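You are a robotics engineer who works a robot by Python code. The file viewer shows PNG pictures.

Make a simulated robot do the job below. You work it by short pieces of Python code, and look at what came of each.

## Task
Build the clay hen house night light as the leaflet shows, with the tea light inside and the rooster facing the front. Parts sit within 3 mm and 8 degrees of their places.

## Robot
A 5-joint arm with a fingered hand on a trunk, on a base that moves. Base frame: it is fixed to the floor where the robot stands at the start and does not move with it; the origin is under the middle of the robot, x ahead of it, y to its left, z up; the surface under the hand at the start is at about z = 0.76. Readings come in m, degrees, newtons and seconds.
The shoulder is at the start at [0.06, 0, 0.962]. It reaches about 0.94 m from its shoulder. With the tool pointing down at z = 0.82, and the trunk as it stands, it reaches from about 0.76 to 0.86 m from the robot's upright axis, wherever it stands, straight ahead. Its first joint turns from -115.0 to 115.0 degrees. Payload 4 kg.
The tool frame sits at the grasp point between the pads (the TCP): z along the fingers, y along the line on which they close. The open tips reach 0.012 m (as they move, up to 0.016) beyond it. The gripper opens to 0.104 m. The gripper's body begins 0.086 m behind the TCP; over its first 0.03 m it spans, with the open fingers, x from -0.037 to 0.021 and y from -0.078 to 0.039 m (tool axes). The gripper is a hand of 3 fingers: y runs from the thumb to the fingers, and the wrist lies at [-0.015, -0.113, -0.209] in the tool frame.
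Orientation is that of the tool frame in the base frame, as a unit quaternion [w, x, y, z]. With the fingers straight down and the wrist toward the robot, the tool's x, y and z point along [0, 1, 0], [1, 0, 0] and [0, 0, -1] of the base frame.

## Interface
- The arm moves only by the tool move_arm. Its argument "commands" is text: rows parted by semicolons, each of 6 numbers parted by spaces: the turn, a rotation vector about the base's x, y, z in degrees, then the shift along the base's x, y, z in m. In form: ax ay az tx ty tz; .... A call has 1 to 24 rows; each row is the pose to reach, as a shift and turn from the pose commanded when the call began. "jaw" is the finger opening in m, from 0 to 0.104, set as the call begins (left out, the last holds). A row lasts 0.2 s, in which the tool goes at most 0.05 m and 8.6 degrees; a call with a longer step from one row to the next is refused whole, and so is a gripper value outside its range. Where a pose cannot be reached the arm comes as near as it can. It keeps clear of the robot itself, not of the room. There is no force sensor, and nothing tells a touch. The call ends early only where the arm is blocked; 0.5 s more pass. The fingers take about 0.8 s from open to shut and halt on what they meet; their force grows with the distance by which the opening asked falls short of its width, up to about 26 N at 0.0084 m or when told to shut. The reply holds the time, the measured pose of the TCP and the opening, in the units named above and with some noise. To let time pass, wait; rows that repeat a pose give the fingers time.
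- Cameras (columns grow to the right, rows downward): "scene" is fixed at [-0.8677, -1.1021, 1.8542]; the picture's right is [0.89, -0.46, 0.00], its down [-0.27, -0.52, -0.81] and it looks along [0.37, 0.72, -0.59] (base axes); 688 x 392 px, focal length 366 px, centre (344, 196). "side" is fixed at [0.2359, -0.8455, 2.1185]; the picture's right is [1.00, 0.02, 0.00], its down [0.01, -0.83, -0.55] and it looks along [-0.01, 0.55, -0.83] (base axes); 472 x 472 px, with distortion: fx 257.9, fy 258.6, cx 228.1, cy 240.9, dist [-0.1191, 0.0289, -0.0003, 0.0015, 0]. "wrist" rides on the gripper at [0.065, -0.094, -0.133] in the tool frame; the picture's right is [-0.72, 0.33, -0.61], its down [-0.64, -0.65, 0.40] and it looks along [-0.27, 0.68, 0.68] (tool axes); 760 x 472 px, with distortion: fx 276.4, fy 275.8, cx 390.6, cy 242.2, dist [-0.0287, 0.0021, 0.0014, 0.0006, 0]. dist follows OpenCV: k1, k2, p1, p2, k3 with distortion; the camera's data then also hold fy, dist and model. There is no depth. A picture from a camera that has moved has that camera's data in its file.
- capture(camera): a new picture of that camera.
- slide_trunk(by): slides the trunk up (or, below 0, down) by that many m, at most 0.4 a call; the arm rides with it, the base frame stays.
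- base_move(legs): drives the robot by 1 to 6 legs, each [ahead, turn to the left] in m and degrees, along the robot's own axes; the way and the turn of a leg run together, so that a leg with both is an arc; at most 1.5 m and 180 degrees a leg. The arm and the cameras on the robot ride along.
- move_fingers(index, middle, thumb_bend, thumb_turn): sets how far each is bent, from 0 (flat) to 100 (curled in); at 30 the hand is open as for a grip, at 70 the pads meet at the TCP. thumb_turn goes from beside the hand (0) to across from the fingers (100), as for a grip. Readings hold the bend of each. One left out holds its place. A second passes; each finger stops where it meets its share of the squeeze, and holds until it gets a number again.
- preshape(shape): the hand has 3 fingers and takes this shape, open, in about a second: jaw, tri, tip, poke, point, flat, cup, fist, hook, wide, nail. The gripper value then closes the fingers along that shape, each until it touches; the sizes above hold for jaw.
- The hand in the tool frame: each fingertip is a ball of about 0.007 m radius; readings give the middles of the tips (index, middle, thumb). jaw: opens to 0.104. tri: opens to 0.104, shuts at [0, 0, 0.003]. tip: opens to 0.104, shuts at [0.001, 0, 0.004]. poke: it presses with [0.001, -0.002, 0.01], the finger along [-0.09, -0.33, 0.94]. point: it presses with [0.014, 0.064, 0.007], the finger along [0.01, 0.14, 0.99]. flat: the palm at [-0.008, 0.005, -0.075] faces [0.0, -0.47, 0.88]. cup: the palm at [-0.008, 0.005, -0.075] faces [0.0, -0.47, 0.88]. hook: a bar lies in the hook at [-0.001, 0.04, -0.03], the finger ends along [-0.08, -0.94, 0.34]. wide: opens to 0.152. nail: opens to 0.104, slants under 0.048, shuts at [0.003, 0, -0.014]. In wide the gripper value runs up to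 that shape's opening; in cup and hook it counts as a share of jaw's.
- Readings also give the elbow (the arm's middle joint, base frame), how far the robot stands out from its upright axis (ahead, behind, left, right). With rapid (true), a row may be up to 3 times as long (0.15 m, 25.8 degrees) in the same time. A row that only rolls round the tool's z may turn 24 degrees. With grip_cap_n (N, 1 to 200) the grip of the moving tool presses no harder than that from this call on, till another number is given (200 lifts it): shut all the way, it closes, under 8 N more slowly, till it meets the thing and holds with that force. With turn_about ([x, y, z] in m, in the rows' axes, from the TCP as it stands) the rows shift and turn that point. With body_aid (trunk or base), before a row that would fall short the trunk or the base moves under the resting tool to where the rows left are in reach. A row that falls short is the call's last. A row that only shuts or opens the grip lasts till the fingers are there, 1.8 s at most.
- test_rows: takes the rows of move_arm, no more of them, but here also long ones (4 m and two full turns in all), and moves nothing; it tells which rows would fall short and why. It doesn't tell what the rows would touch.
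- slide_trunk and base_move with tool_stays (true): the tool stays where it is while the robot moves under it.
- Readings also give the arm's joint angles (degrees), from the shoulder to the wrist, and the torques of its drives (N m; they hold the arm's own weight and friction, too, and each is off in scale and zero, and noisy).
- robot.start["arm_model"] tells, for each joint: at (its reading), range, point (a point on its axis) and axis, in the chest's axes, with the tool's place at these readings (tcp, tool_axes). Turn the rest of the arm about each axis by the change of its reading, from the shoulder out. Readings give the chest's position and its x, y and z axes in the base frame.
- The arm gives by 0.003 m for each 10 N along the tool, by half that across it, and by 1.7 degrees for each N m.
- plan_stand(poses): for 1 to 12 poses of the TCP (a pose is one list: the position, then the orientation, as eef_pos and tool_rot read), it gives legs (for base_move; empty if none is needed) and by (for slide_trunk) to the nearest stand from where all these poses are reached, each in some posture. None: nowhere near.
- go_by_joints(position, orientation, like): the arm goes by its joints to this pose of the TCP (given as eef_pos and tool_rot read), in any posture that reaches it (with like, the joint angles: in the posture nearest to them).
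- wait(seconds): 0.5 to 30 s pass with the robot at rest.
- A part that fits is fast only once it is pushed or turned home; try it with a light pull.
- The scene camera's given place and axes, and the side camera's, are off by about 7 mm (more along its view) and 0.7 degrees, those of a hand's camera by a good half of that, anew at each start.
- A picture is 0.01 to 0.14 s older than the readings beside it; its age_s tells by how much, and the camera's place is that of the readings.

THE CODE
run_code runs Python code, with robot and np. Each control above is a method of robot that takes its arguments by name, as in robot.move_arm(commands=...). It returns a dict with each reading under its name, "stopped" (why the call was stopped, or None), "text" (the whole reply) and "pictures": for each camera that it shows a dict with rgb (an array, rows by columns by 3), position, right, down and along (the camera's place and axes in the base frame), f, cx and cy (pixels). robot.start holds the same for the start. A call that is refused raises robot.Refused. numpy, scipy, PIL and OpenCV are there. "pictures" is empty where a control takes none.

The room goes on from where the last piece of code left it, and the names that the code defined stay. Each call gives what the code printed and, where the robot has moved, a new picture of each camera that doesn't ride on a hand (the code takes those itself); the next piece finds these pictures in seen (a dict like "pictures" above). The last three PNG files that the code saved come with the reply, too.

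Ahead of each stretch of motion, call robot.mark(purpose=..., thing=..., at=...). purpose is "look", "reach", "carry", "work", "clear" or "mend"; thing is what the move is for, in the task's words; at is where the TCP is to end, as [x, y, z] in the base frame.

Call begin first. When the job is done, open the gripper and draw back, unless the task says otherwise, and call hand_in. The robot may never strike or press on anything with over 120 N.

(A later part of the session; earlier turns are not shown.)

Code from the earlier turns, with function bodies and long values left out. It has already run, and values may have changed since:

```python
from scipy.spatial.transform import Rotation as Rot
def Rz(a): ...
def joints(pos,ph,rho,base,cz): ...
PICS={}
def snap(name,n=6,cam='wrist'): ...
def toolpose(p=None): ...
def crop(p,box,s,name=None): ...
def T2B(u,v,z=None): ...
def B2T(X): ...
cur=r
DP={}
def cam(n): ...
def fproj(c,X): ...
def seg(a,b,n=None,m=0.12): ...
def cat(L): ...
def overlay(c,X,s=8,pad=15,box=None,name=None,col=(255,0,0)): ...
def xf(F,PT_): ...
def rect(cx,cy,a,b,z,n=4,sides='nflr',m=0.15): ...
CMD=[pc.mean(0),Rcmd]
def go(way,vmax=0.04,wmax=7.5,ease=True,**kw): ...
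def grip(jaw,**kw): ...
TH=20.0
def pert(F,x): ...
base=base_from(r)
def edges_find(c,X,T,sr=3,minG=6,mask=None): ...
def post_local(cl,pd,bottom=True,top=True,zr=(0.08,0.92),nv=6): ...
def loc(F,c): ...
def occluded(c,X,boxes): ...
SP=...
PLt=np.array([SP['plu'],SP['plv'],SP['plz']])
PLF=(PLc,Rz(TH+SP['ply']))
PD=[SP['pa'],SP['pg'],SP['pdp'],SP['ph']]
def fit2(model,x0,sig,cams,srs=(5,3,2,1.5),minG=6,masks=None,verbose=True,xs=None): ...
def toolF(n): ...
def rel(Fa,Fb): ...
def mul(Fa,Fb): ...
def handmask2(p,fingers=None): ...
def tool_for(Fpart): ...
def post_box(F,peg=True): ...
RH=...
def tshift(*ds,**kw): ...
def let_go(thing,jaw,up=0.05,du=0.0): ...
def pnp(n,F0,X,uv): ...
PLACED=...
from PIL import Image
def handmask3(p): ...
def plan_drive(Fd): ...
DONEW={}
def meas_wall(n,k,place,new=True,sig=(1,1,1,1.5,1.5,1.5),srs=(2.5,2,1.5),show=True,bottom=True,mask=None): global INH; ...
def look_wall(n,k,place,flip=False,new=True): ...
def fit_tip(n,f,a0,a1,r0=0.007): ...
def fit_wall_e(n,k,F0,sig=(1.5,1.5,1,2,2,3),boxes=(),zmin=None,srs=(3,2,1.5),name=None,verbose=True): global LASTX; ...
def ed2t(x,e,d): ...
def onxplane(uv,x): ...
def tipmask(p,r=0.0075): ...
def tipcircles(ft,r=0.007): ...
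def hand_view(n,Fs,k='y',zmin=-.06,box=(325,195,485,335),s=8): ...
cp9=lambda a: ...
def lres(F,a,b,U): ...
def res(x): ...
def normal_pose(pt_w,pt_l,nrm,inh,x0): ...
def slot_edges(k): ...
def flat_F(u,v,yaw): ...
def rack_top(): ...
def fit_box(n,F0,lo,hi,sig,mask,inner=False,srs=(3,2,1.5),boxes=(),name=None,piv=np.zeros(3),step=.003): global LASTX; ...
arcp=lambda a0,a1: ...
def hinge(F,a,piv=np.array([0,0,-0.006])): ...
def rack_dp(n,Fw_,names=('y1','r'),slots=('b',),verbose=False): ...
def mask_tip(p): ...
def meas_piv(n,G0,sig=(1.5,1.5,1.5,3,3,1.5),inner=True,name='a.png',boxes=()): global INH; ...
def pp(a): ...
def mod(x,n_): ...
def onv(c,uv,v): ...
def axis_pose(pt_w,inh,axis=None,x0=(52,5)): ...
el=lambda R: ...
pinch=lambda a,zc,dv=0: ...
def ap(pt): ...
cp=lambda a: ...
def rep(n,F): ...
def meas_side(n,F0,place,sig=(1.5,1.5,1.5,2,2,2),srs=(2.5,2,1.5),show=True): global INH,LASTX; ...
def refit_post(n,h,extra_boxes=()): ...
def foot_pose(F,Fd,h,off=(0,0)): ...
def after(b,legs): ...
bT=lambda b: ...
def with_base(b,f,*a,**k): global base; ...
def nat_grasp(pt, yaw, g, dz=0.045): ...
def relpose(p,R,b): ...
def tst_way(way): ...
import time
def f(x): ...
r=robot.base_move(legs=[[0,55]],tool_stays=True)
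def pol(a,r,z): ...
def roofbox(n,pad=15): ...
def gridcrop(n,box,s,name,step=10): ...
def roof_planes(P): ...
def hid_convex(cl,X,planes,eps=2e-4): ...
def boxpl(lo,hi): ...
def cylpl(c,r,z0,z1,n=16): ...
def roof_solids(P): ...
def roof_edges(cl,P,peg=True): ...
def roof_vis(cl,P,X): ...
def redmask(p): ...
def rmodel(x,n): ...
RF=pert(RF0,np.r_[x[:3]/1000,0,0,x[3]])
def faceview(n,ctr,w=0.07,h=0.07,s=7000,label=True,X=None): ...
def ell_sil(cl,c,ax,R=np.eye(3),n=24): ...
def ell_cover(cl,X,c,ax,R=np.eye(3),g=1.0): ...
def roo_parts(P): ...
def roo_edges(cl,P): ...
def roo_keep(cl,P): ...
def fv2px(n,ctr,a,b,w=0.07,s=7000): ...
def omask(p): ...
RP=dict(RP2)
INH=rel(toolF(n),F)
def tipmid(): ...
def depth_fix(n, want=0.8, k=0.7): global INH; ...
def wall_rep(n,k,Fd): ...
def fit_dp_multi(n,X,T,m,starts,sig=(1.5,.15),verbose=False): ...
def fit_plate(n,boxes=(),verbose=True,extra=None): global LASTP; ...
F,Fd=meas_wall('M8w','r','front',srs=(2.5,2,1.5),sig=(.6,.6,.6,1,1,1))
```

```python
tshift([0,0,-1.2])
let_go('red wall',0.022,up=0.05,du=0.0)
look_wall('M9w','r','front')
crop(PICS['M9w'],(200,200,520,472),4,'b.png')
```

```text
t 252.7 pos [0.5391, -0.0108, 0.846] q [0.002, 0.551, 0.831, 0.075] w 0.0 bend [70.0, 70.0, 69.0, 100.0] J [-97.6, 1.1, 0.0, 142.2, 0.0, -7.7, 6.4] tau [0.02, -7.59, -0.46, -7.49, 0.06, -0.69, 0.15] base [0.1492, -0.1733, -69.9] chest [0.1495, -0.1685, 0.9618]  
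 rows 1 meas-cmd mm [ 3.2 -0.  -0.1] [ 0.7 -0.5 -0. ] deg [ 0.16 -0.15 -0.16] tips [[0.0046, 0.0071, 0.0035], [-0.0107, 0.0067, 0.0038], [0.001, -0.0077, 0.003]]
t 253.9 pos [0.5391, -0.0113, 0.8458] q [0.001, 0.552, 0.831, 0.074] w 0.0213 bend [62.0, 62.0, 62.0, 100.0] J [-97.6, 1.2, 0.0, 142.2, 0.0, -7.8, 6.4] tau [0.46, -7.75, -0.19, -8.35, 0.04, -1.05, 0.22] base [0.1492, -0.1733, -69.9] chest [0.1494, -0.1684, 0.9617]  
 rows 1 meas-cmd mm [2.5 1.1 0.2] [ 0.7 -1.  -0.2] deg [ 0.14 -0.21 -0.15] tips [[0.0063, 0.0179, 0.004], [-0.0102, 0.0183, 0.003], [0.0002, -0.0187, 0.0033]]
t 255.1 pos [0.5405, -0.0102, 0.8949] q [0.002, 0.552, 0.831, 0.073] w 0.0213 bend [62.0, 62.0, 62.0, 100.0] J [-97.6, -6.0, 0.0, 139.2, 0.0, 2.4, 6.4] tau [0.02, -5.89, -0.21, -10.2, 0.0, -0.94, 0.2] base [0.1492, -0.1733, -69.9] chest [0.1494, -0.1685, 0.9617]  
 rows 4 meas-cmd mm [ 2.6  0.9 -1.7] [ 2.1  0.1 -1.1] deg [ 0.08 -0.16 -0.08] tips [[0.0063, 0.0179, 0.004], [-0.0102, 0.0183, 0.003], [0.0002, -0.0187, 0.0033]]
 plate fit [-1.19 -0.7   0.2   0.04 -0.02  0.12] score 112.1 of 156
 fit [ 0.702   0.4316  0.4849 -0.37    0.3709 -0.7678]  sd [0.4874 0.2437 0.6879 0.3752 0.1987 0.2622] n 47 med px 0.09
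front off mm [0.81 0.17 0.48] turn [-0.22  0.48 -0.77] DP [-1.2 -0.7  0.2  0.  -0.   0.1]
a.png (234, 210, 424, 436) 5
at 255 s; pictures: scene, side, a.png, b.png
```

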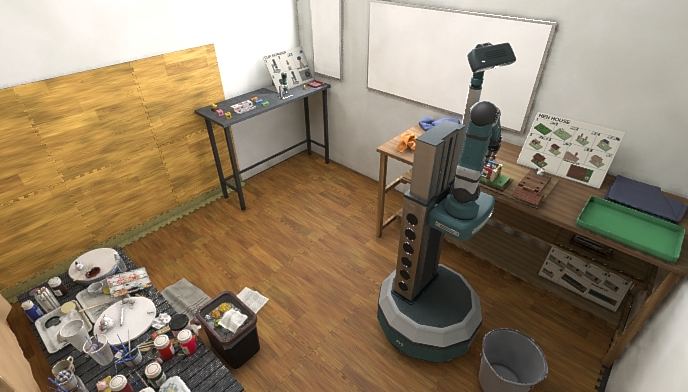

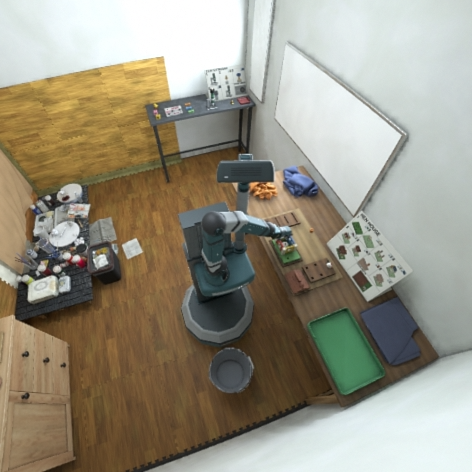

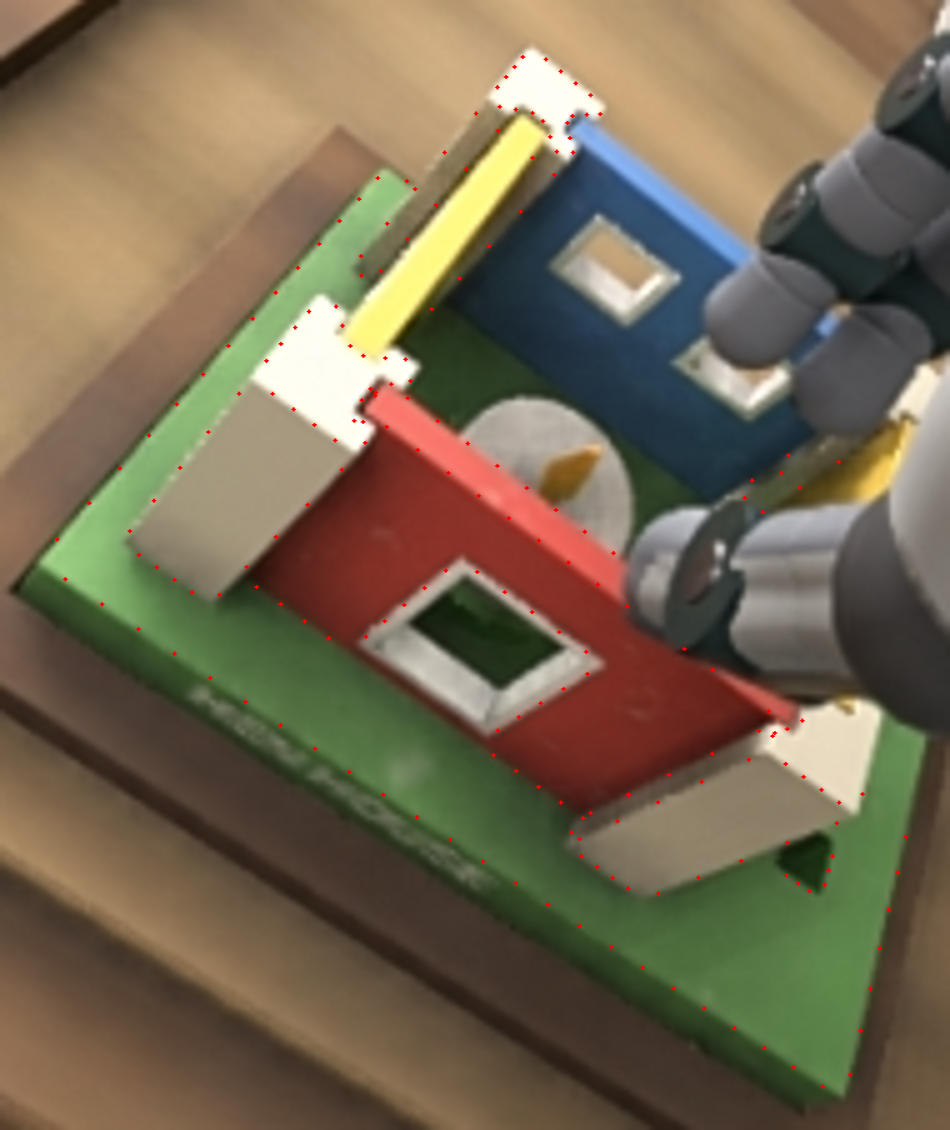

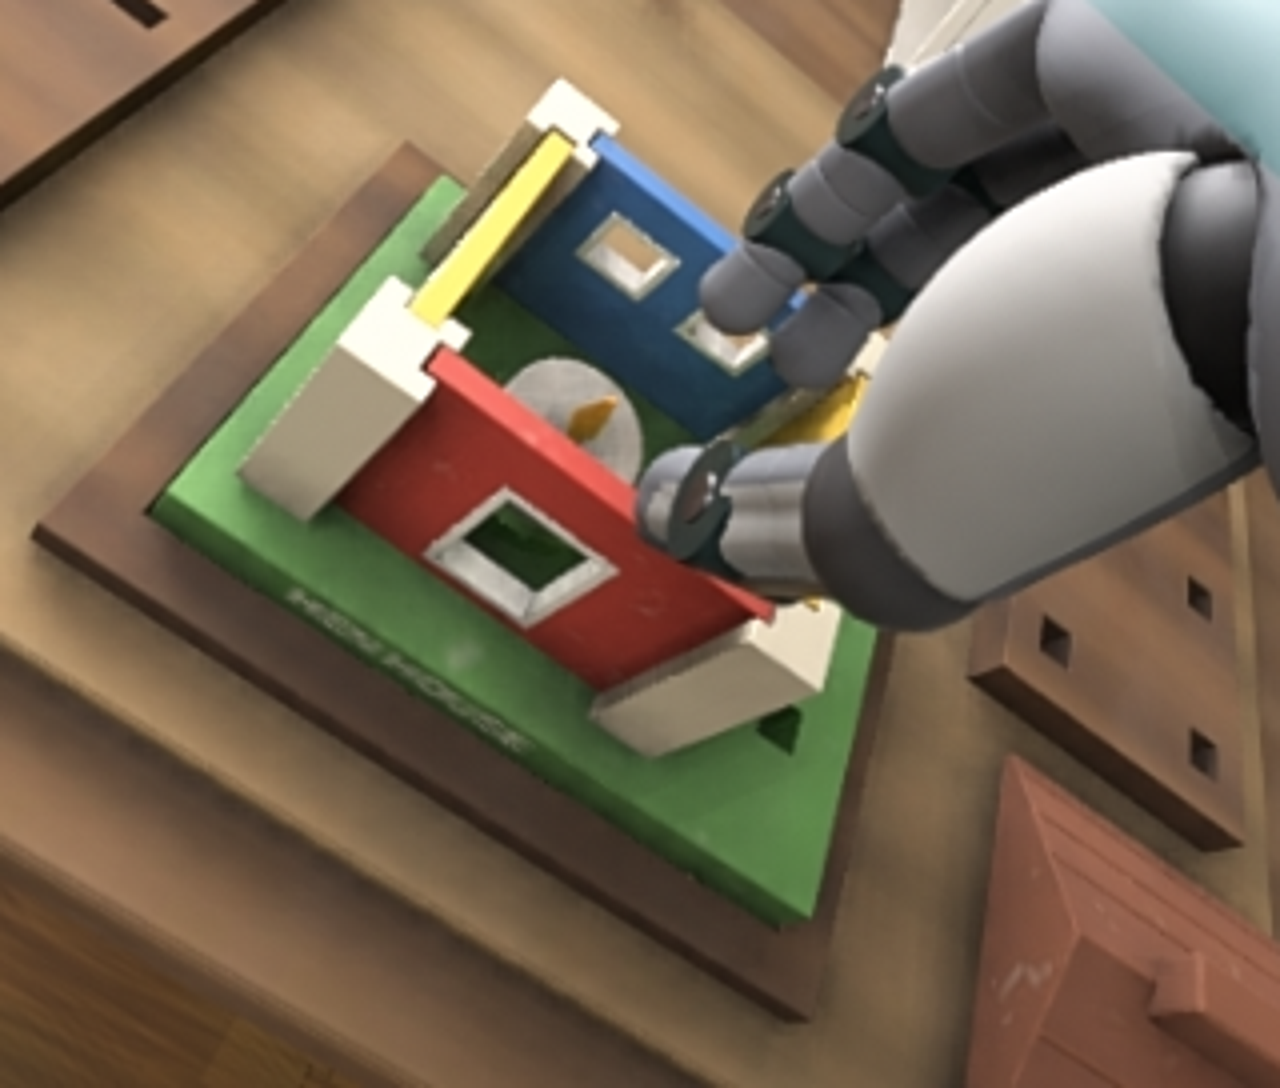

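```python
D0=dict(DONEW)
look_wall('M9w','b','back',new=False); look_wall('M0w','y','left',new=False); look_wall('M0w','y','right',new=False)
def fit_roof(n,F0,sig=(1.5,1.5,1.5,1,1,1),srs=(3,2,1.5),mask=None,name=None,boxes=(),piv=np.array([0,0,.04]),verbose=True,minG=3):
    global LASTX
    c=cam(n); cl=loc(F0,c); X,T=roof_edges(cl,RP); k=roof_vis(cl,RP,X)&~occluded(c,xf(F0,(X,T))[0],boxes); X,T=X[k],T[k]
    m=handmask3(PICS[n]) if mask is None else mask
    def mk(x):
        G=pert((F0[0]+F0[1]@piv,F0[1]),np.r_[x[:3]/1000,x[3:]]); return G[0]-G[1]@piv,G[1]
    x=fit2(lambda x,n_:xf(mk(x),(X,T)),np.zeros(6),sig,{n:c},srs,minG,{n:m},verbose); F=mk(x)
    Xw=xf(F,(X,T))[0]; uv=fproj(c,Xw).astype(int); LASTX=Xw[m[np.clip(uv[:,1],0,471),np.clip(uv[:,0],0,759)]==0]
    if name: overlay(c,LASTX,name=name,pad=25,s=8,col=(0,255,255))
    return F
for n in ('M0w','M4w','M9w'):
    F=fit_roof(n,RF,sig=(1.5,1.5,.3,.2,.2,1),name='a.png' if n=='M9w' else None); print(n,B2T(F[0]),Rot.from_matrix(Rz(-TH)@F[1]).as_rotvec(degrees=True).round(2))
yawR=np.degrees(np.arctan2(RF[1][1,0],RF[1][0,0])); gR=np.array([0,-0.0012,0.0034])
pos,ph,rho,R=nat_grasp(RF[0]+RF[1]@[0,0.001,0.0395],yawR,gR); print(B2T(pos),ph,rho,joints(pos,ph,rho,base,0.962).round(1))
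inh=rel((pos,R),RF); print('tips',((np.array([[0.006,0.012,0.004],[-0.011,0.012,0.004],[0,-0.013,0.003]])-inh[0])@inh[1]*1000).round(1))
RFD=(PLF[0]+[0,0,PD[3]],PLF[1]); I0=INH; INH=inh; plan_drive(RFD); INH=I0
```

```text
plate fit [-1.19 -0.7   0.2   0.04 -0.02  0.12] score 112.1 of 156
 fit [ 1.0505 -0.1113  1.1722 -0.435   0.4687  0.3034]  sd [0.6442 0.2237 0.6044 0.5533 0.2842 0.5499] n 52 med px 0.11
back off mm [ 0.95 -0.46  1.17] turn [-0.25  0.59  0.3 ] DP [-1.2 -0.7  0.2  0.  -0.   0.1]
a.png (234, 210, 424, 436) 5
 plate fit [-0.54  1.02 -0.57 -0.19 -0.05  0.02] score 121.8 of 161
 fit [-0.6158 -0.4967  1.1775 -0.104  -0.7015  0.1983]  sd [0.2702 0.2048 0.8043 0.2078 0.4221 0.2004] n 62 med px 0.15
left off mm [-0.26  0.75  1.18] turn [-0.62  0.34  0.2 ] DP [-0.5  1.  -0.6 -0.2 -0.   0. ]
a.png (242, 280, 446, 460) 6
 plate fit [-0.54  1.02 -0.57 -0.19 -0.05  0.02] score 121.8 of 161
 fit [ 0.188  -1.0365  0.9087  0.079  -0.8075  0.286 ]  sd [0.4336 0.5349 0.7376 0.3948 0.5609 0.4916] n 40 med px 0.19
right off mm [ 1.04 -0.18  0.91] turn [ 0.79 -0.2   0.29] DP [-0.5  1.  -0.6 -0.2 -0.   0. ]
a.png (242, 280, 446, 460) 6
 fit [-0.3351  0.0876 -0.063  -0.0622  0.0865 -0.0009]  sd [0.1624 0.3028 0.2504 0.0974 0.1073 0.0926] n 142 med px 0.23
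M0w [ 0.5087 -0.4254  0.7753] [-0.03  0.1   0.43]
 fit [-1.0004  0.1772 -0.0182 -0.041   0.3316 -0.0114]  sd [0.2226 0.2183 0.274  0.1392 0.0955 0.1158] n 100 med px 0.12
M4w [ 0.5079 -0.4251  0.7753] [0.08 0.33 0.42]
 fit [-0.9738  0.4387 -0.0993  0.1211  0.0684  0.1056]  sd [0.2564 0.227  0.2657 0.1343 0.1033 0.1204] n 95 med px 0.25
a.png (416, 365, 567, 472) 8
M9w [ 0.5082 -0.4248  0.7753] [0.14 0.02 0.53]
[ 0.5099 -0.4235  0.8182] 45.618181914452414 -26.880744407112925 [-70.4   9.3 137.8 -11.5 -26.9]
tips [[ 13.2   6.8  37.9]
 [ 13.2  -9.3  43.3]
 [-11.8   0.9  39.1]]
drive -0.2467 base after [0.0831 0.0367] az -19.9 ph,rho 45.6 -26.9 J [-70.   4. 128.   4. -27.]
at 255 s; pictures: a.png
```

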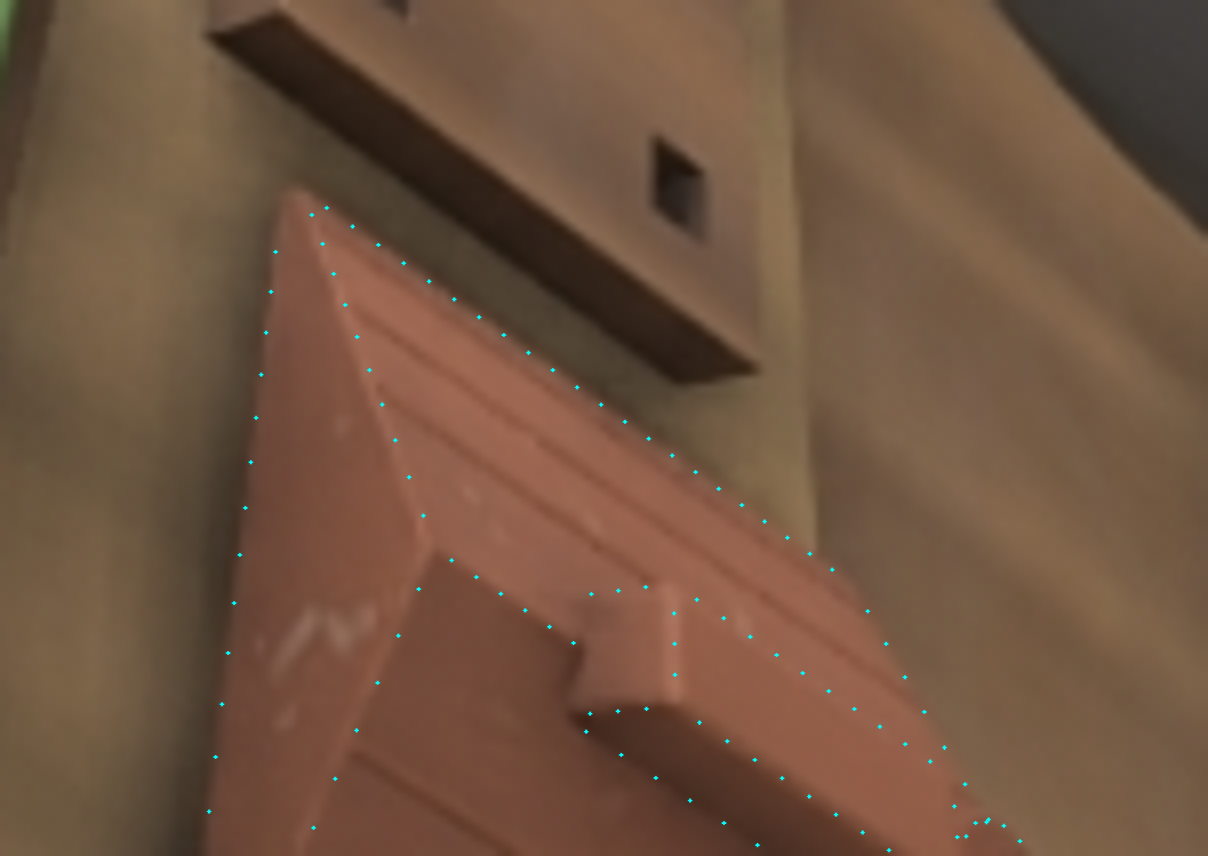

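```python
RF=(RF[0]+T2B(-0.0005,0.0003,0),RF[1])
pos,ph,rho,R=nat_grasp(RF[0]+RF[1]@[0,0.001,0.0395],yawR,gR)
dl=toolF('M9w')[0]-CMD[0]; print('true-cmd',(dl*1000).round(1)); pc=pos-np.array([0.0008,0,-0.0012])
robot.mark(purpose='reach',thing='roof',at=[float(x) for x in pos])
way=[list(pc+T2B(-0.003,0.11,0.075))+[ph,-10],list(pc+T2B(0,0.012,0.04))+[ph,rho],list(pc+[0,0,0.016])+[ph,rho],list(pc+[0,0,0.001])+[ph,rho]]
go(way,vmax=0.036,jaw=0.034)
n='N0w'; snap(n,3); DP[n]=np.zeros(6)
F=fit_roof(n,RF,sig=(2,2,2,.3,.3,.5),srs=(5,3,2,1.5),name='a.png'); G=rel(toolF(n),F)
print('tips in roof',((np.array(cur['fingertips'])-G[0])@G[1]*1000).round(1),'closing point',((gR-G[0])@G[1]*1000).round(1))
```

```text
true-cmd [ 1.4  0.2 -1.5]
t 257.3 pos [0.6241, -0.2245, 0.8209] q [0.151, 0.559, 0.813, -0.062] w 0.0326 bend [57.0, 57.0, 58.0, 100.0] J [-70.3, 8.9, 0.0, 137.7, 0.0, -10.9, -26.7] tau [0.94, -9.92, -0.47, -6.86, 0.05, -1.11, 0.09] base [0.1492, -0.1733, -69.9] chest [0.1496, -0.1685, 0.9617]  
 rows 9 meas-cmd mm [ 3.3 -0.4 -0.1] [ 1.4 -1.1  0.5] deg [ 0.06  0.   -0.22] tips [[0.0061, 0.0242, 0.0046], [-0.0109, 0.0234, 0.0045], [0.0004, -0.0249, 0.003]]
 fit [ 1.8844  0.074  -0.5618 -0.0912 -0.3386 -0.1947]  sd [0.0982 0.0748 0.1189 0.1082 0.1121 0.0841] n 111 med px 0.26
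a.png (203, 178, 435, 442) 4
tips in roof [[ 25.9   6.3  40.7]
 [ 25.1  -9.8  46.1]
 [-23.2   0.4  40.9]] closing point [ 0.5  0.4 42.2]
at 257 s; pictures: scene, side, a.png
```

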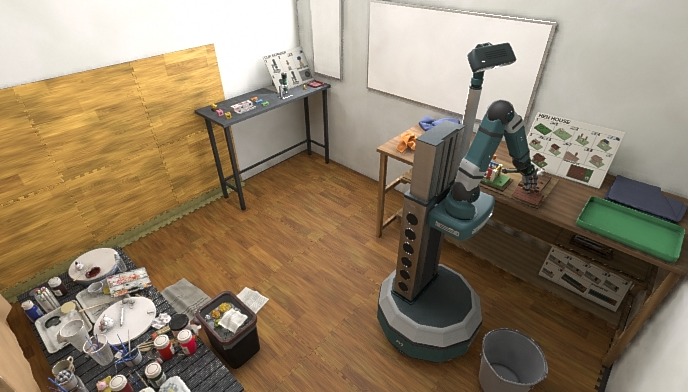

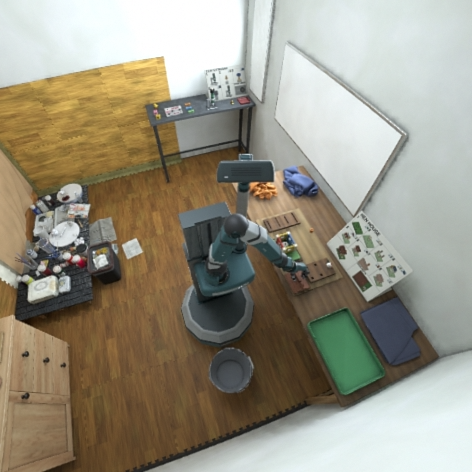

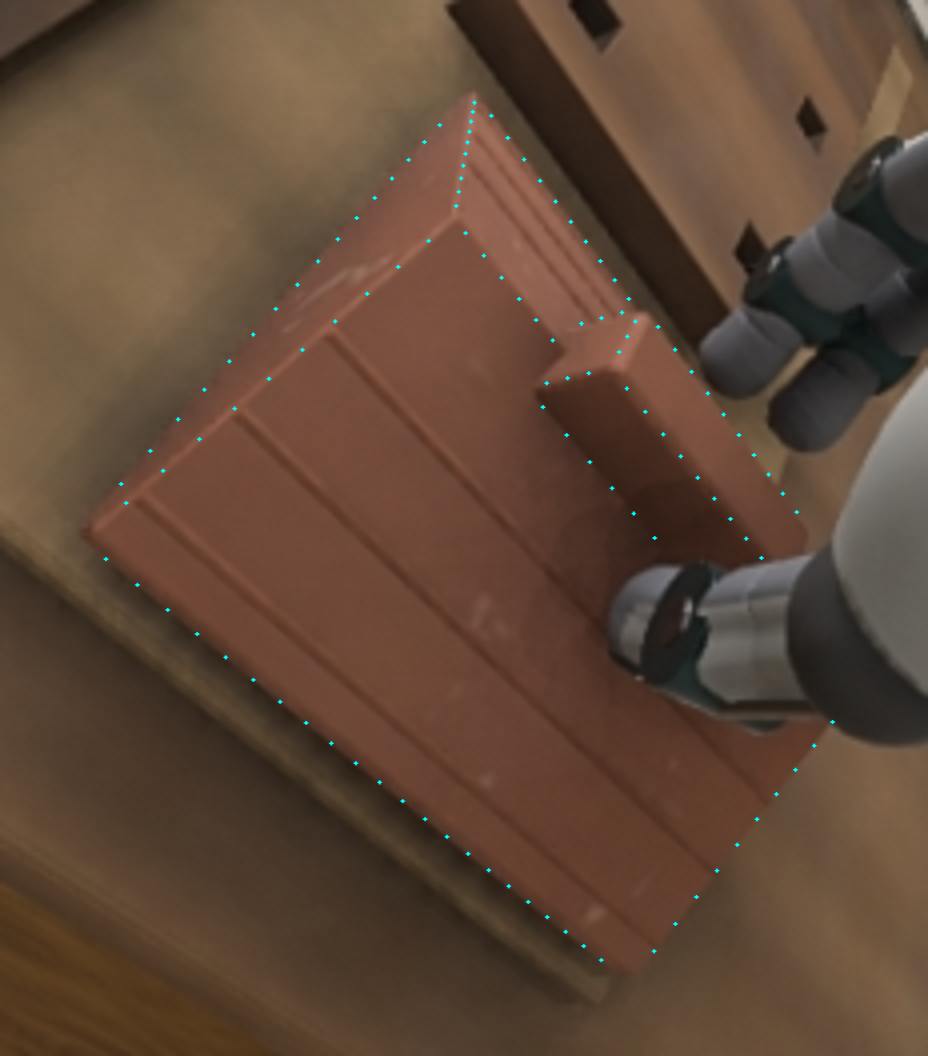

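```python
tshift([-0.4,0.3,-3.2],jaw=0.022)
grip(0.0,grip_cap_n=200)
n='N1w'; snap(n,3); DP[n]=np.zeros(6)
F=fit_roof(n,F,sig=(2,2,2,.7,.7,.7),srs=(5,3,2,1.5),name='a.png'); INH=rel(toolF(n),F)
print('tips in roof',((np.array(cur['fingertips'])-INH[0])@INH[1]*1000).round(1),B2T(F[0]),Rot.from_matrix(Rz(-TH)@F[1]).as_rotvec(degrees=True))
```

```text
t 258.0 pos [0.6229, -0.2235, 0.8177] q [0.151, 0.559, 0.813, -0.062] w 0.0236 bend [61.0, 61.0, 62.0, 100.0] J [-70.3, 9.2, 0.0, 137.9, 0.0, -11.5, -26.7] tau [0.15, -9.75, -0.41, -7.15, 0.05, -0.85, 0.18] base [0.1492, -0.1733, -69.9] chest [0.1494, -0.1684, 0.9617]  
 rows 1 meas-cmd mm [ 2.4 -1.5  1.3] [ 0.7 -0.2  0.5] deg [ 0.1  -0.01 -0.17] tips [[0.0058, 0.0177, 0.0041], [-0.0111, 0.0193, 0.004], [0.0003, -0.0179, 0.0024]]
t 259.5 pos [0.6229, -0.2248, 0.8187] q [0.15, 0.56, 0.812, -0.061] w 0.0072 bend [70.0, 68.0, 64.0, 100.0] J [-70.3, 9.2, 0.0, 137.9, 0.0, -11.5, -26.6] tau [0.97, -8.62, -0.32, -6.2, 0.03, -0.53, 0.13] base [0.1492, -0.1733, -69.9] chest [0.1494, -0.1684, 0.9618]  
 rows 1 meas-cmd mm [ 2.6 -1.6  2. ] [ 0.7 -1.5  1.5] deg [ 0.14 -0.12 -0.24] tips [[0.0134, 0.0071, 0.0029], [-0.0109, 0.0106, 0.0033], [0.0008, -0.015, 0.0027]]
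 fit [ 2.0061 -1.7284 -2.3451 -0.0066  1.3012  0.4845]  sd [0.2359 0.1087 0.2516 0.1564 0.1723 0.1511] n 64 med px 0.57
a.png (208, 179, 435, 440) 4
tips in roof [[  6.1  15.1  40.3]
 [  9.3  -8.   48. ]
 [-16.1   2.9  42.6]] [ 0.5109 -0.428   0.7725] [0.24   0.9371 0.7201]
at 259 s; pictures: scene, side, a.png
```

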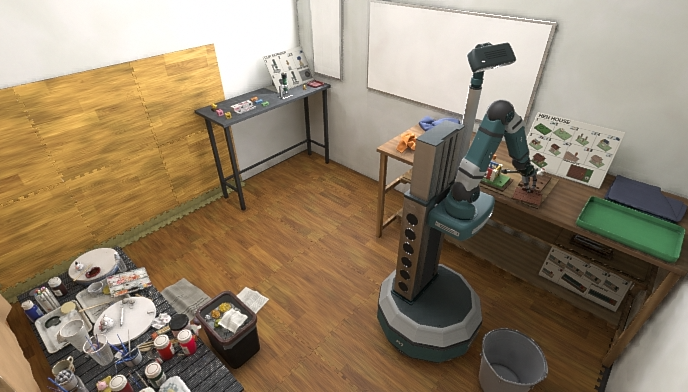

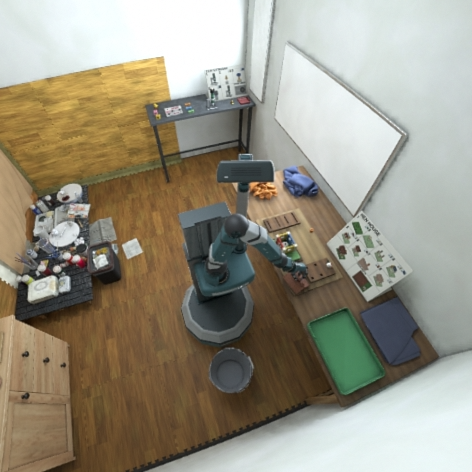

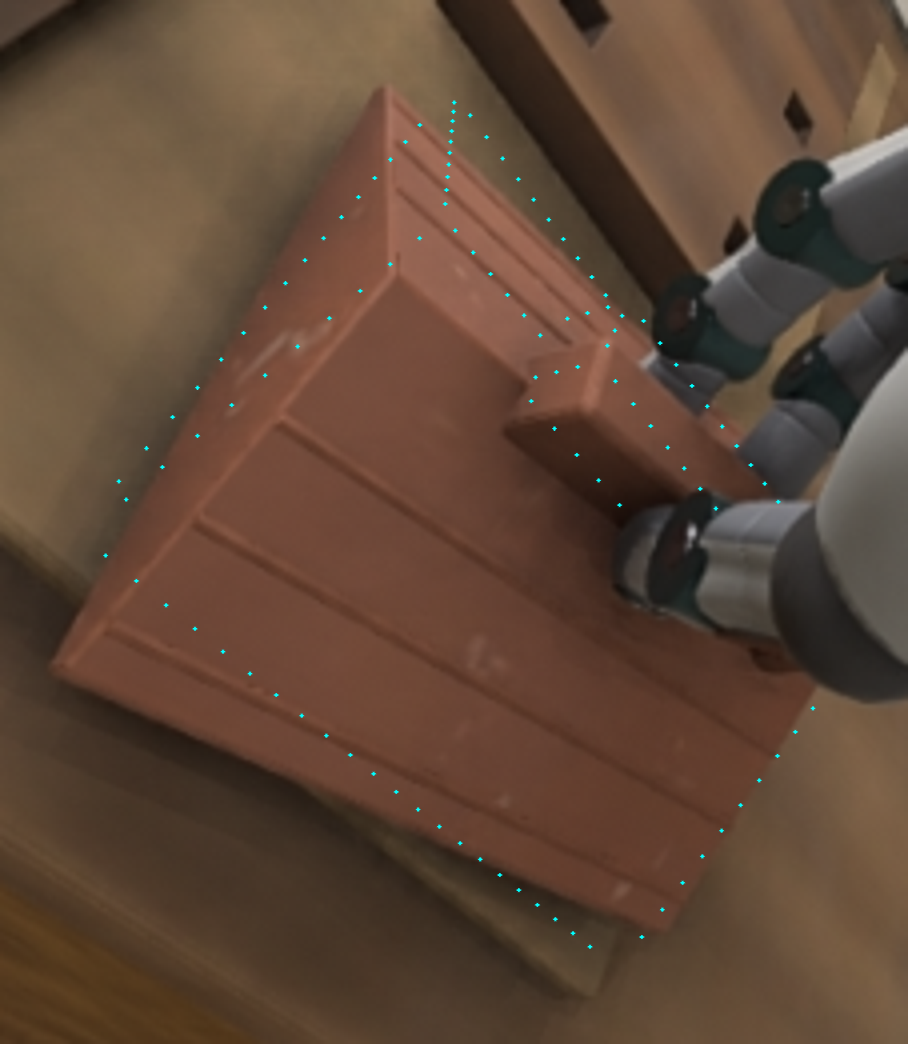

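```python
a,l,e,hr,hw,h0,hz=[RP[k] for k in('a','l','e','hr','hw','h0','hz')]
Xl=[(a,l,e),(-a,l,0),(0,l,hr),(-a,-l,0),(hw,h0,hz),(-hw,h0,hz),(-hw,h0,0.030)]
uv=[(304.5,200.5),(220.5,345.5),(307,245.5),(374.5,411.5),(359.3,264.3),(353.8,281.5),(333.8,286)]
F=pnp('N1w',RF,Xl,uv)
F=fit_roof('N1w',F,sig=(2,2,2,2,2,2),srs=(4,3,2,1.5),name='a.png'); INH=rel(toolF('N1w'),F)
print('tips in roof',((np.array(cur['fingertips'])-INH[0])@INH[1]*1000).round(1),B2T(F[0]),Rot.from_matrix(Rz(-TH)@F[1]).as_rotvec(degrees=True))
print([B2T(F[0]+F[1]@[sx*a,sy*l,0]).round(4) for sx in(1,-1) for sy in(1,-1)])
gridcrop('N1w',(330,200,440,370),7,'b.png')
```

```text
pnp res [ 2.  -0.1  0.6  1.  -0.7  1.6 -0.8  0.3  0.7 -3.2  0.1 -0.8 -1.6 -0.3]
 fit [ 0.01    0.0843 -2.1174  1.0197  0.782   0.0055]  sd [0.0993 0.0699 0.1181 0.0974 0.1041 0.0591] n 118 med px 0.31
a.png (202, 177, 431, 434) 4
tips in roof [[ 13.8   9.4  36.5]
 [ 12.9 -14.   43.9]
 [-10.2   1.4  39.3]] [ 0.5062 -0.4251  0.7761] [-0.3672 -0.52   11.0955]
[array([ 0.5447, -0.355 ,  0.7761]), array([ 0.5683, -0.4754,  0.777 ]), array([ 0.444 , -0.3748,  0.7753]), array([ 0.4676, -0.4952,  0.7762])]
b.png N1w (330, 200, 440, 370) 7
at 259 s; pictures: a.png, b.png
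```

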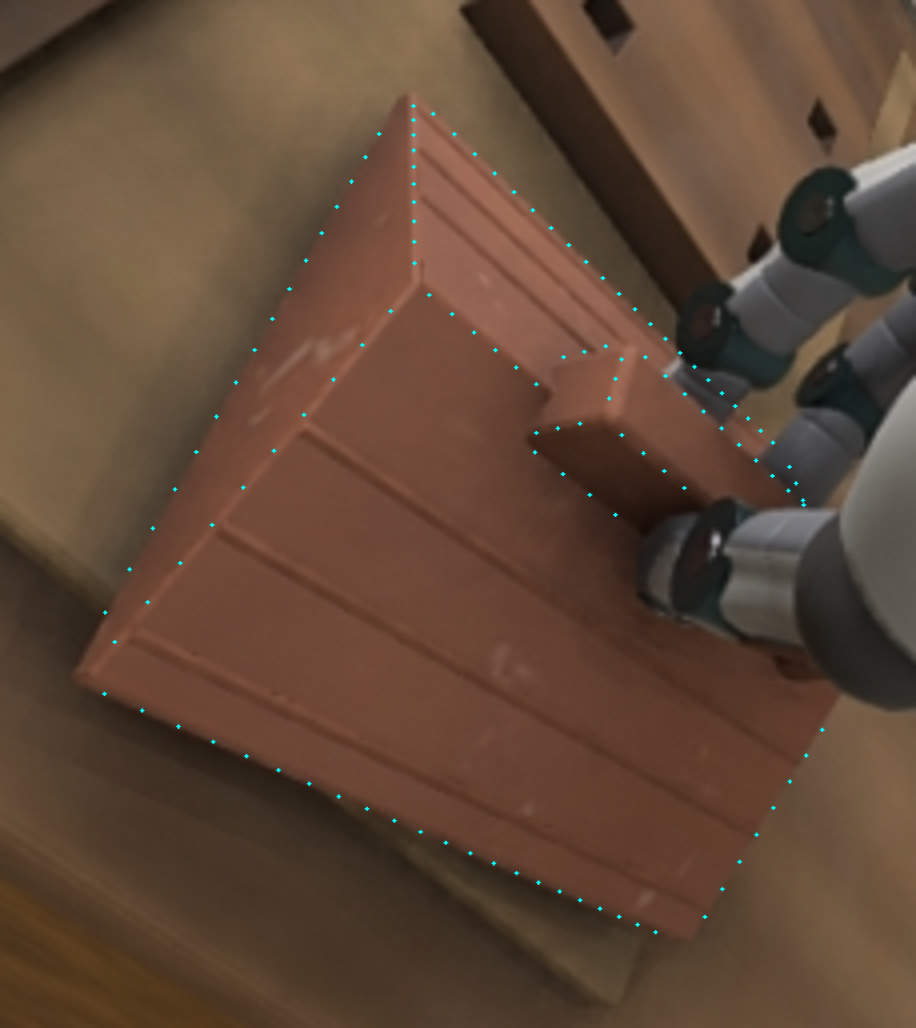

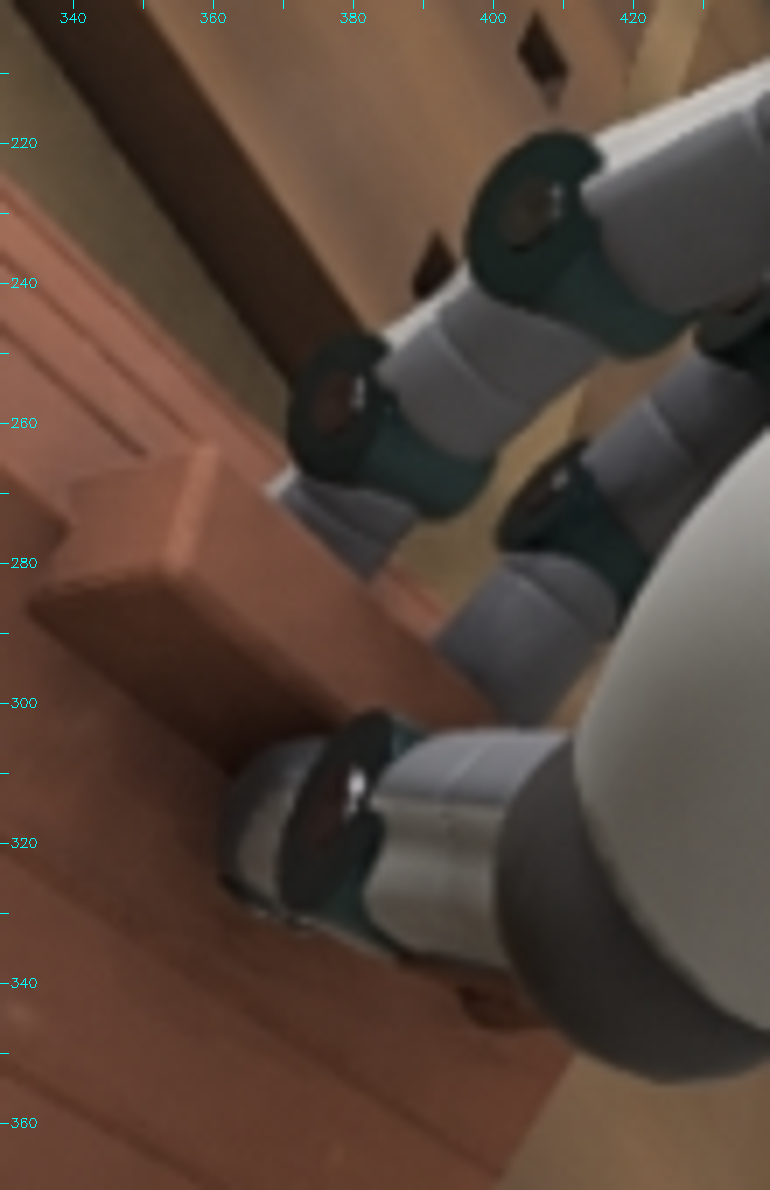

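```python
robot.mark(purpose='carry',thing='roof',at=[float(x) for x in tool_for(RFD)[0]])
tshift([0,0,2],[0,0,6],[0,0,11],[0,0,14])
def meas_roof_hand(n,name='a.png',srs=(6,4,2.5,1.5)):
    global INH
    snap(n,3); DP[n]=np.zeros(6)
    F=fit_roof(n,mul(toolF(n),INH),sig=(1.5,1.5,1.5,2,2,2),srs=srs,name=name); I=rel(toolF(n),F); G=rel(INH,I); INH=I
    print('change',Rot.from_matrix(G[1]).as_rotvec(degrees=True).round(2),'tips in roof',((np.array(cur['fingertips'])-INH[0])@INH[1]*1000).round(1).tolist(),B2T(F[0]),Rot.from_matrix(Rz(-TH)@F[1]).as_rotvec(degrees=True).round(2)); return F
F=meas_roof_hand('N2w')
```

```text
t 260.8 pos [0.6234, -0.2242, 0.8318] q [0.15, 0.559, 0.813, -0.061] w 0.0077 bend [68.0, 70.0, 64.0, 100.0] J [-70.4, 7.1, 0.0, 137.5, 0.0, -8.9, -26.6] tau [0.11, -9.4, -0.14, -9.37, -0.02, -1.32, 0.18] base [0.1492, -0.1733, -69.9] chest [0.1495, -0.1685, 0.9617]  
 rows 4 meas-cmd mm [ 2.  -0.9  0.2] [ 1.2 -0.9  0.6] deg [ 0.13 -0.06 -0.12] tips [[0.0034, 0.0093, 0.0035], [-0.0111, 0.0085, 0.0023], [0.0004, -0.014, 0.0021]]
 fit [-1.5205  1.8236  4.7394  1.1506  3.7555 -1.327 ]  sd [0.1532 0.1121 0.1793 0.1355 0.1347 0.131 ] n 67 med px 0.57
a.png (202, 172, 431, 438) 4
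change [ 2.92  2.62 -1.33] tips in roof [[14.8, -2.7, 35.3], [11.4, -15.5, 41.3], [-8.7, -1.7, 34.9]] [ 0.5028 -0.4204  0.7931] [2.31 2.44 9.88]
at 261 s; pictures: scene, side, a.png
```

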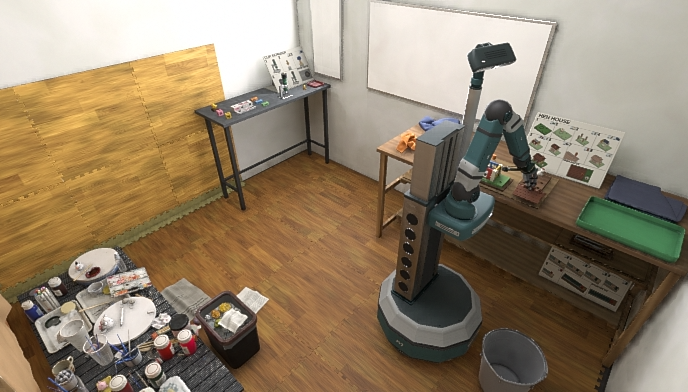

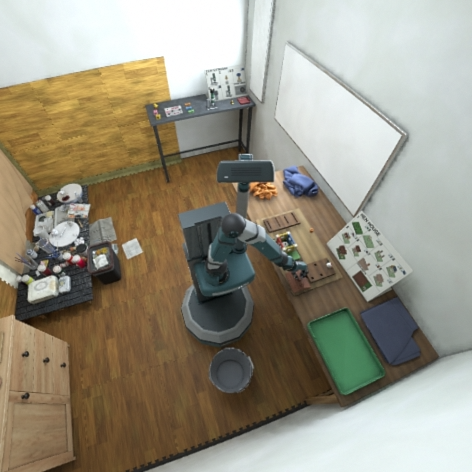

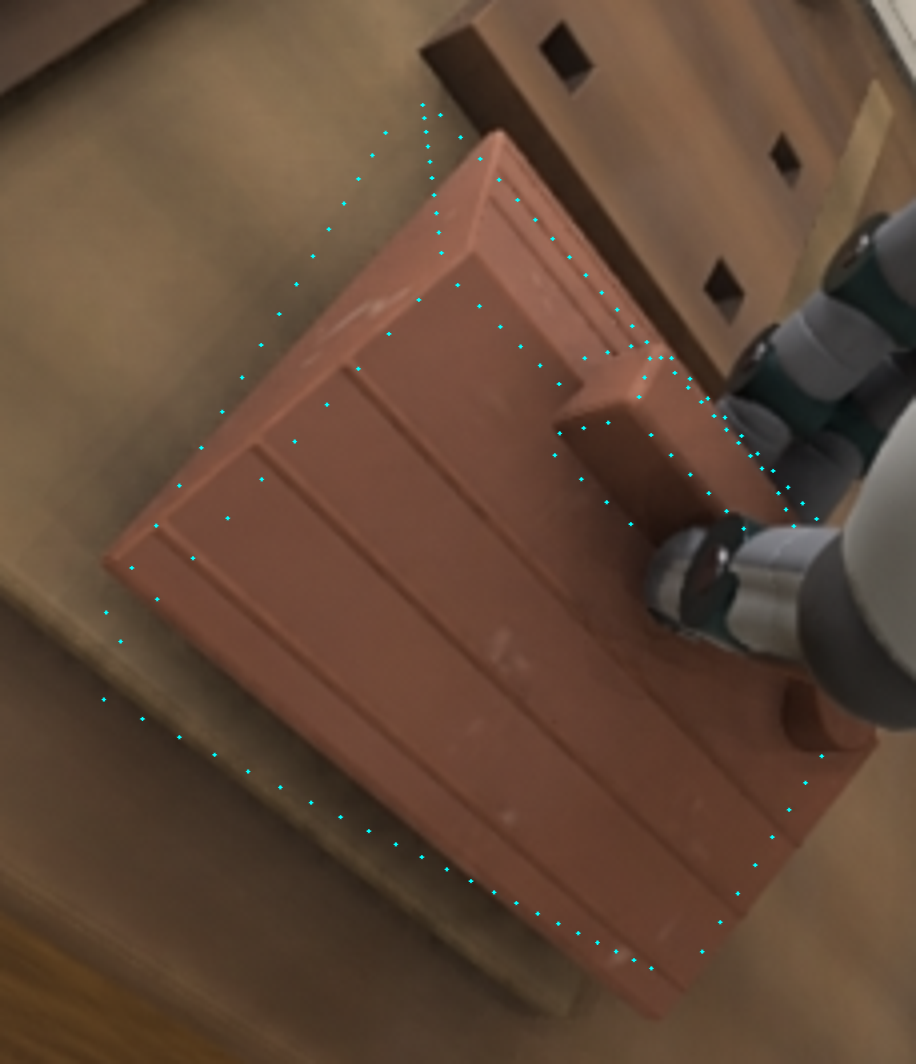

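```python
def score_pts(n,X,T,m,minG=3):
    c=cam(n); e=edges_find(c,X,T,1.5,minG,m); r=((fproj(c,X)-e[0])*e[1]).sum(1)[e[2]]; return np.exp(-.5*(r/.45)**2).sum()
def roof_multi(n,F0,yaws=(-12,-9,-6,-3,0,3,6),tilts=((0,0),(3,0),(-3,0),(0,3),(0,-3)),name='a.png',boxes=()):
    m=handmask3(PICS[n]); c=cam(n); piv=np.array([0,0,.04]); res=[]
    for y in yaws:
        for tx,ty in tilts:
            R=F0[1]@Rot.from_rotvec(np.radians([tx,ty,y])).as_matrix(); G=(F0[0]+F0[1]@piv-R@piv,R)
            G=fit_roof(n,G,sig=(1.5,1.5,1.5,2,2,2),srs=(6,4,2.5),verbose=False,boxes=boxes); cl=loc(G,c); X,T=roof_edges(cl,RP); k=roof_vis(cl,RP,X)
            res.append((score_pts(n,*xf(G,(X[k],T[k])),m),G))
    res.sort(key=lambda r:-r[0]); print('scores',[round(r[0]) for r in res[:5]])
    return fit_roof(n,res[0][1],sig=(1.5,1.5,1.5,2,2,2),srs=(2.5,1.5),name=name,boxes=boxes)
def roof_rep(n,F):
    global INH
    I=rel(toolF(n),F); G=rel(INH,I); INH=I
    print(n,'change',Rot.from_matrix(G[1]).as_rotvec(degrees=True).round(2),'tips in roof',((np.array(PICS[n]['reading']['fingertips'])-INH[0])@INH[1]*1000).round(1).tolist(),B2T(F[0]),Rot.from_matrix(Rz(-TH)@F[1]).as_rotvec(degrees=True).round(2))
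INH_nom=inh
F=roof_multi('N2w',mul(toolF('N2w'),INH_nom),yaws=(-6,-3,0,3,6),name='a.png'); roof_rep('N2w',F)
time.sleep(1.0)
r=robot.capture(camera='wrist'); print(r['time_s'],r['fingertips'],r['bend'])
F=meas_roof_hand('N3w',name='b.png')
```

```text
scores [88, 88, 88, 88, 88]
 fit [ 0.0011  0.0132 -0.0052 -0.0304 -0.0023 -0.0122]  sd [0.0844 0.067  0.1151 0.077  0.089  0.0809] n 124 med px 0.21
a.png (208, 180, 444, 447) 4
N2w change [ -4.39  -3.7  -10.68] tips in roof [[12.4, 5.8, 37.7], [11.9, -7.8, 42.9], [-10.9, 2.4, 38.8]] [ 0.5079 -0.4287  0.7898] [-1.97 -1.42 -0.79]
Traceback (most recent call last):
  File "code192", line 19, in <module>
    r=robot.capture(camera='wrist'); print(r['time_s'],r['fingertips'],r['bend'])
                                           ~^^^^^^^^^^
KeyError: 'time_s'
at 261 s; pictures: a.png
```

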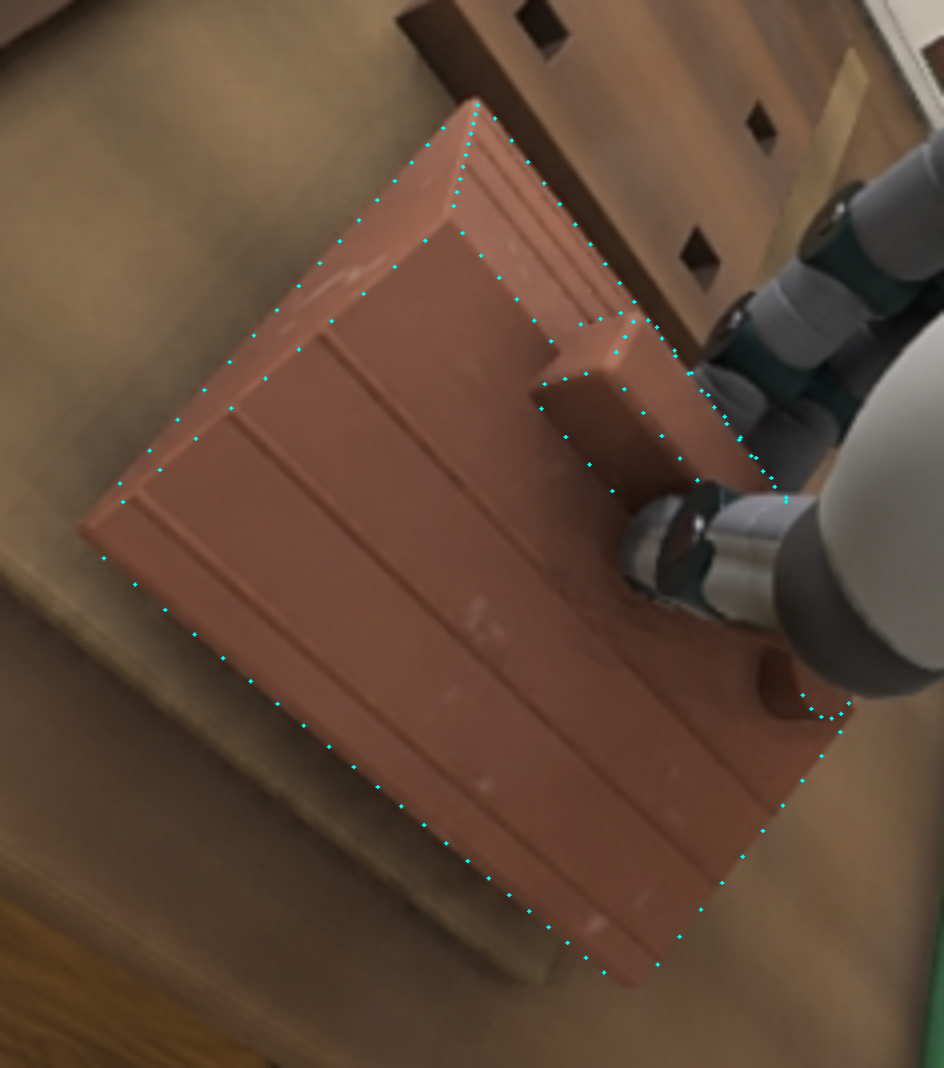

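```python
F=meas_roof_hand('N3w',name=None,srs=(3,2,1.5))
c=cam('N3w'); A_=overlay(c,LASTX,box=(220,270,290,350),s=12,col=(0,255,255)); B_=overlay(c,LASTX,box=(290,195,360,275),s=12,col=(0,255,255))
Image.fromarray(np.hstack([A_,B_])).save('a.png')
A_=overlay(c,LASTX,box=(330,350,430,440),s=11,col=(0,255,255),name='b.png')
print(np.array(cur['joint torques']))
```

```text
fit [ 0.0036  0.0153 -0.0359 -0.0096 -0.0137 -0.0231]  sd [0.0844 0.0679 0.1151 0.0783 0.0899 0.0846] n 125 med px 0.2
change [-0.01 -0.01 -0.02] tips in roof [[12.4, 5.8, 37.8], [11.9, -7.8, 42.9], [-10.9, 2.4, 38.9]] [ 0.5079 -0.4287  0.7898] [-1.99 -1.43 -0.82]
b.png (330, 350, 430, 440) 11
[ 0.11 -9.4  -0.14 -9.37 -0.02 -1.32  0.18]
at 261 s; pictures: a.png, b.png
```

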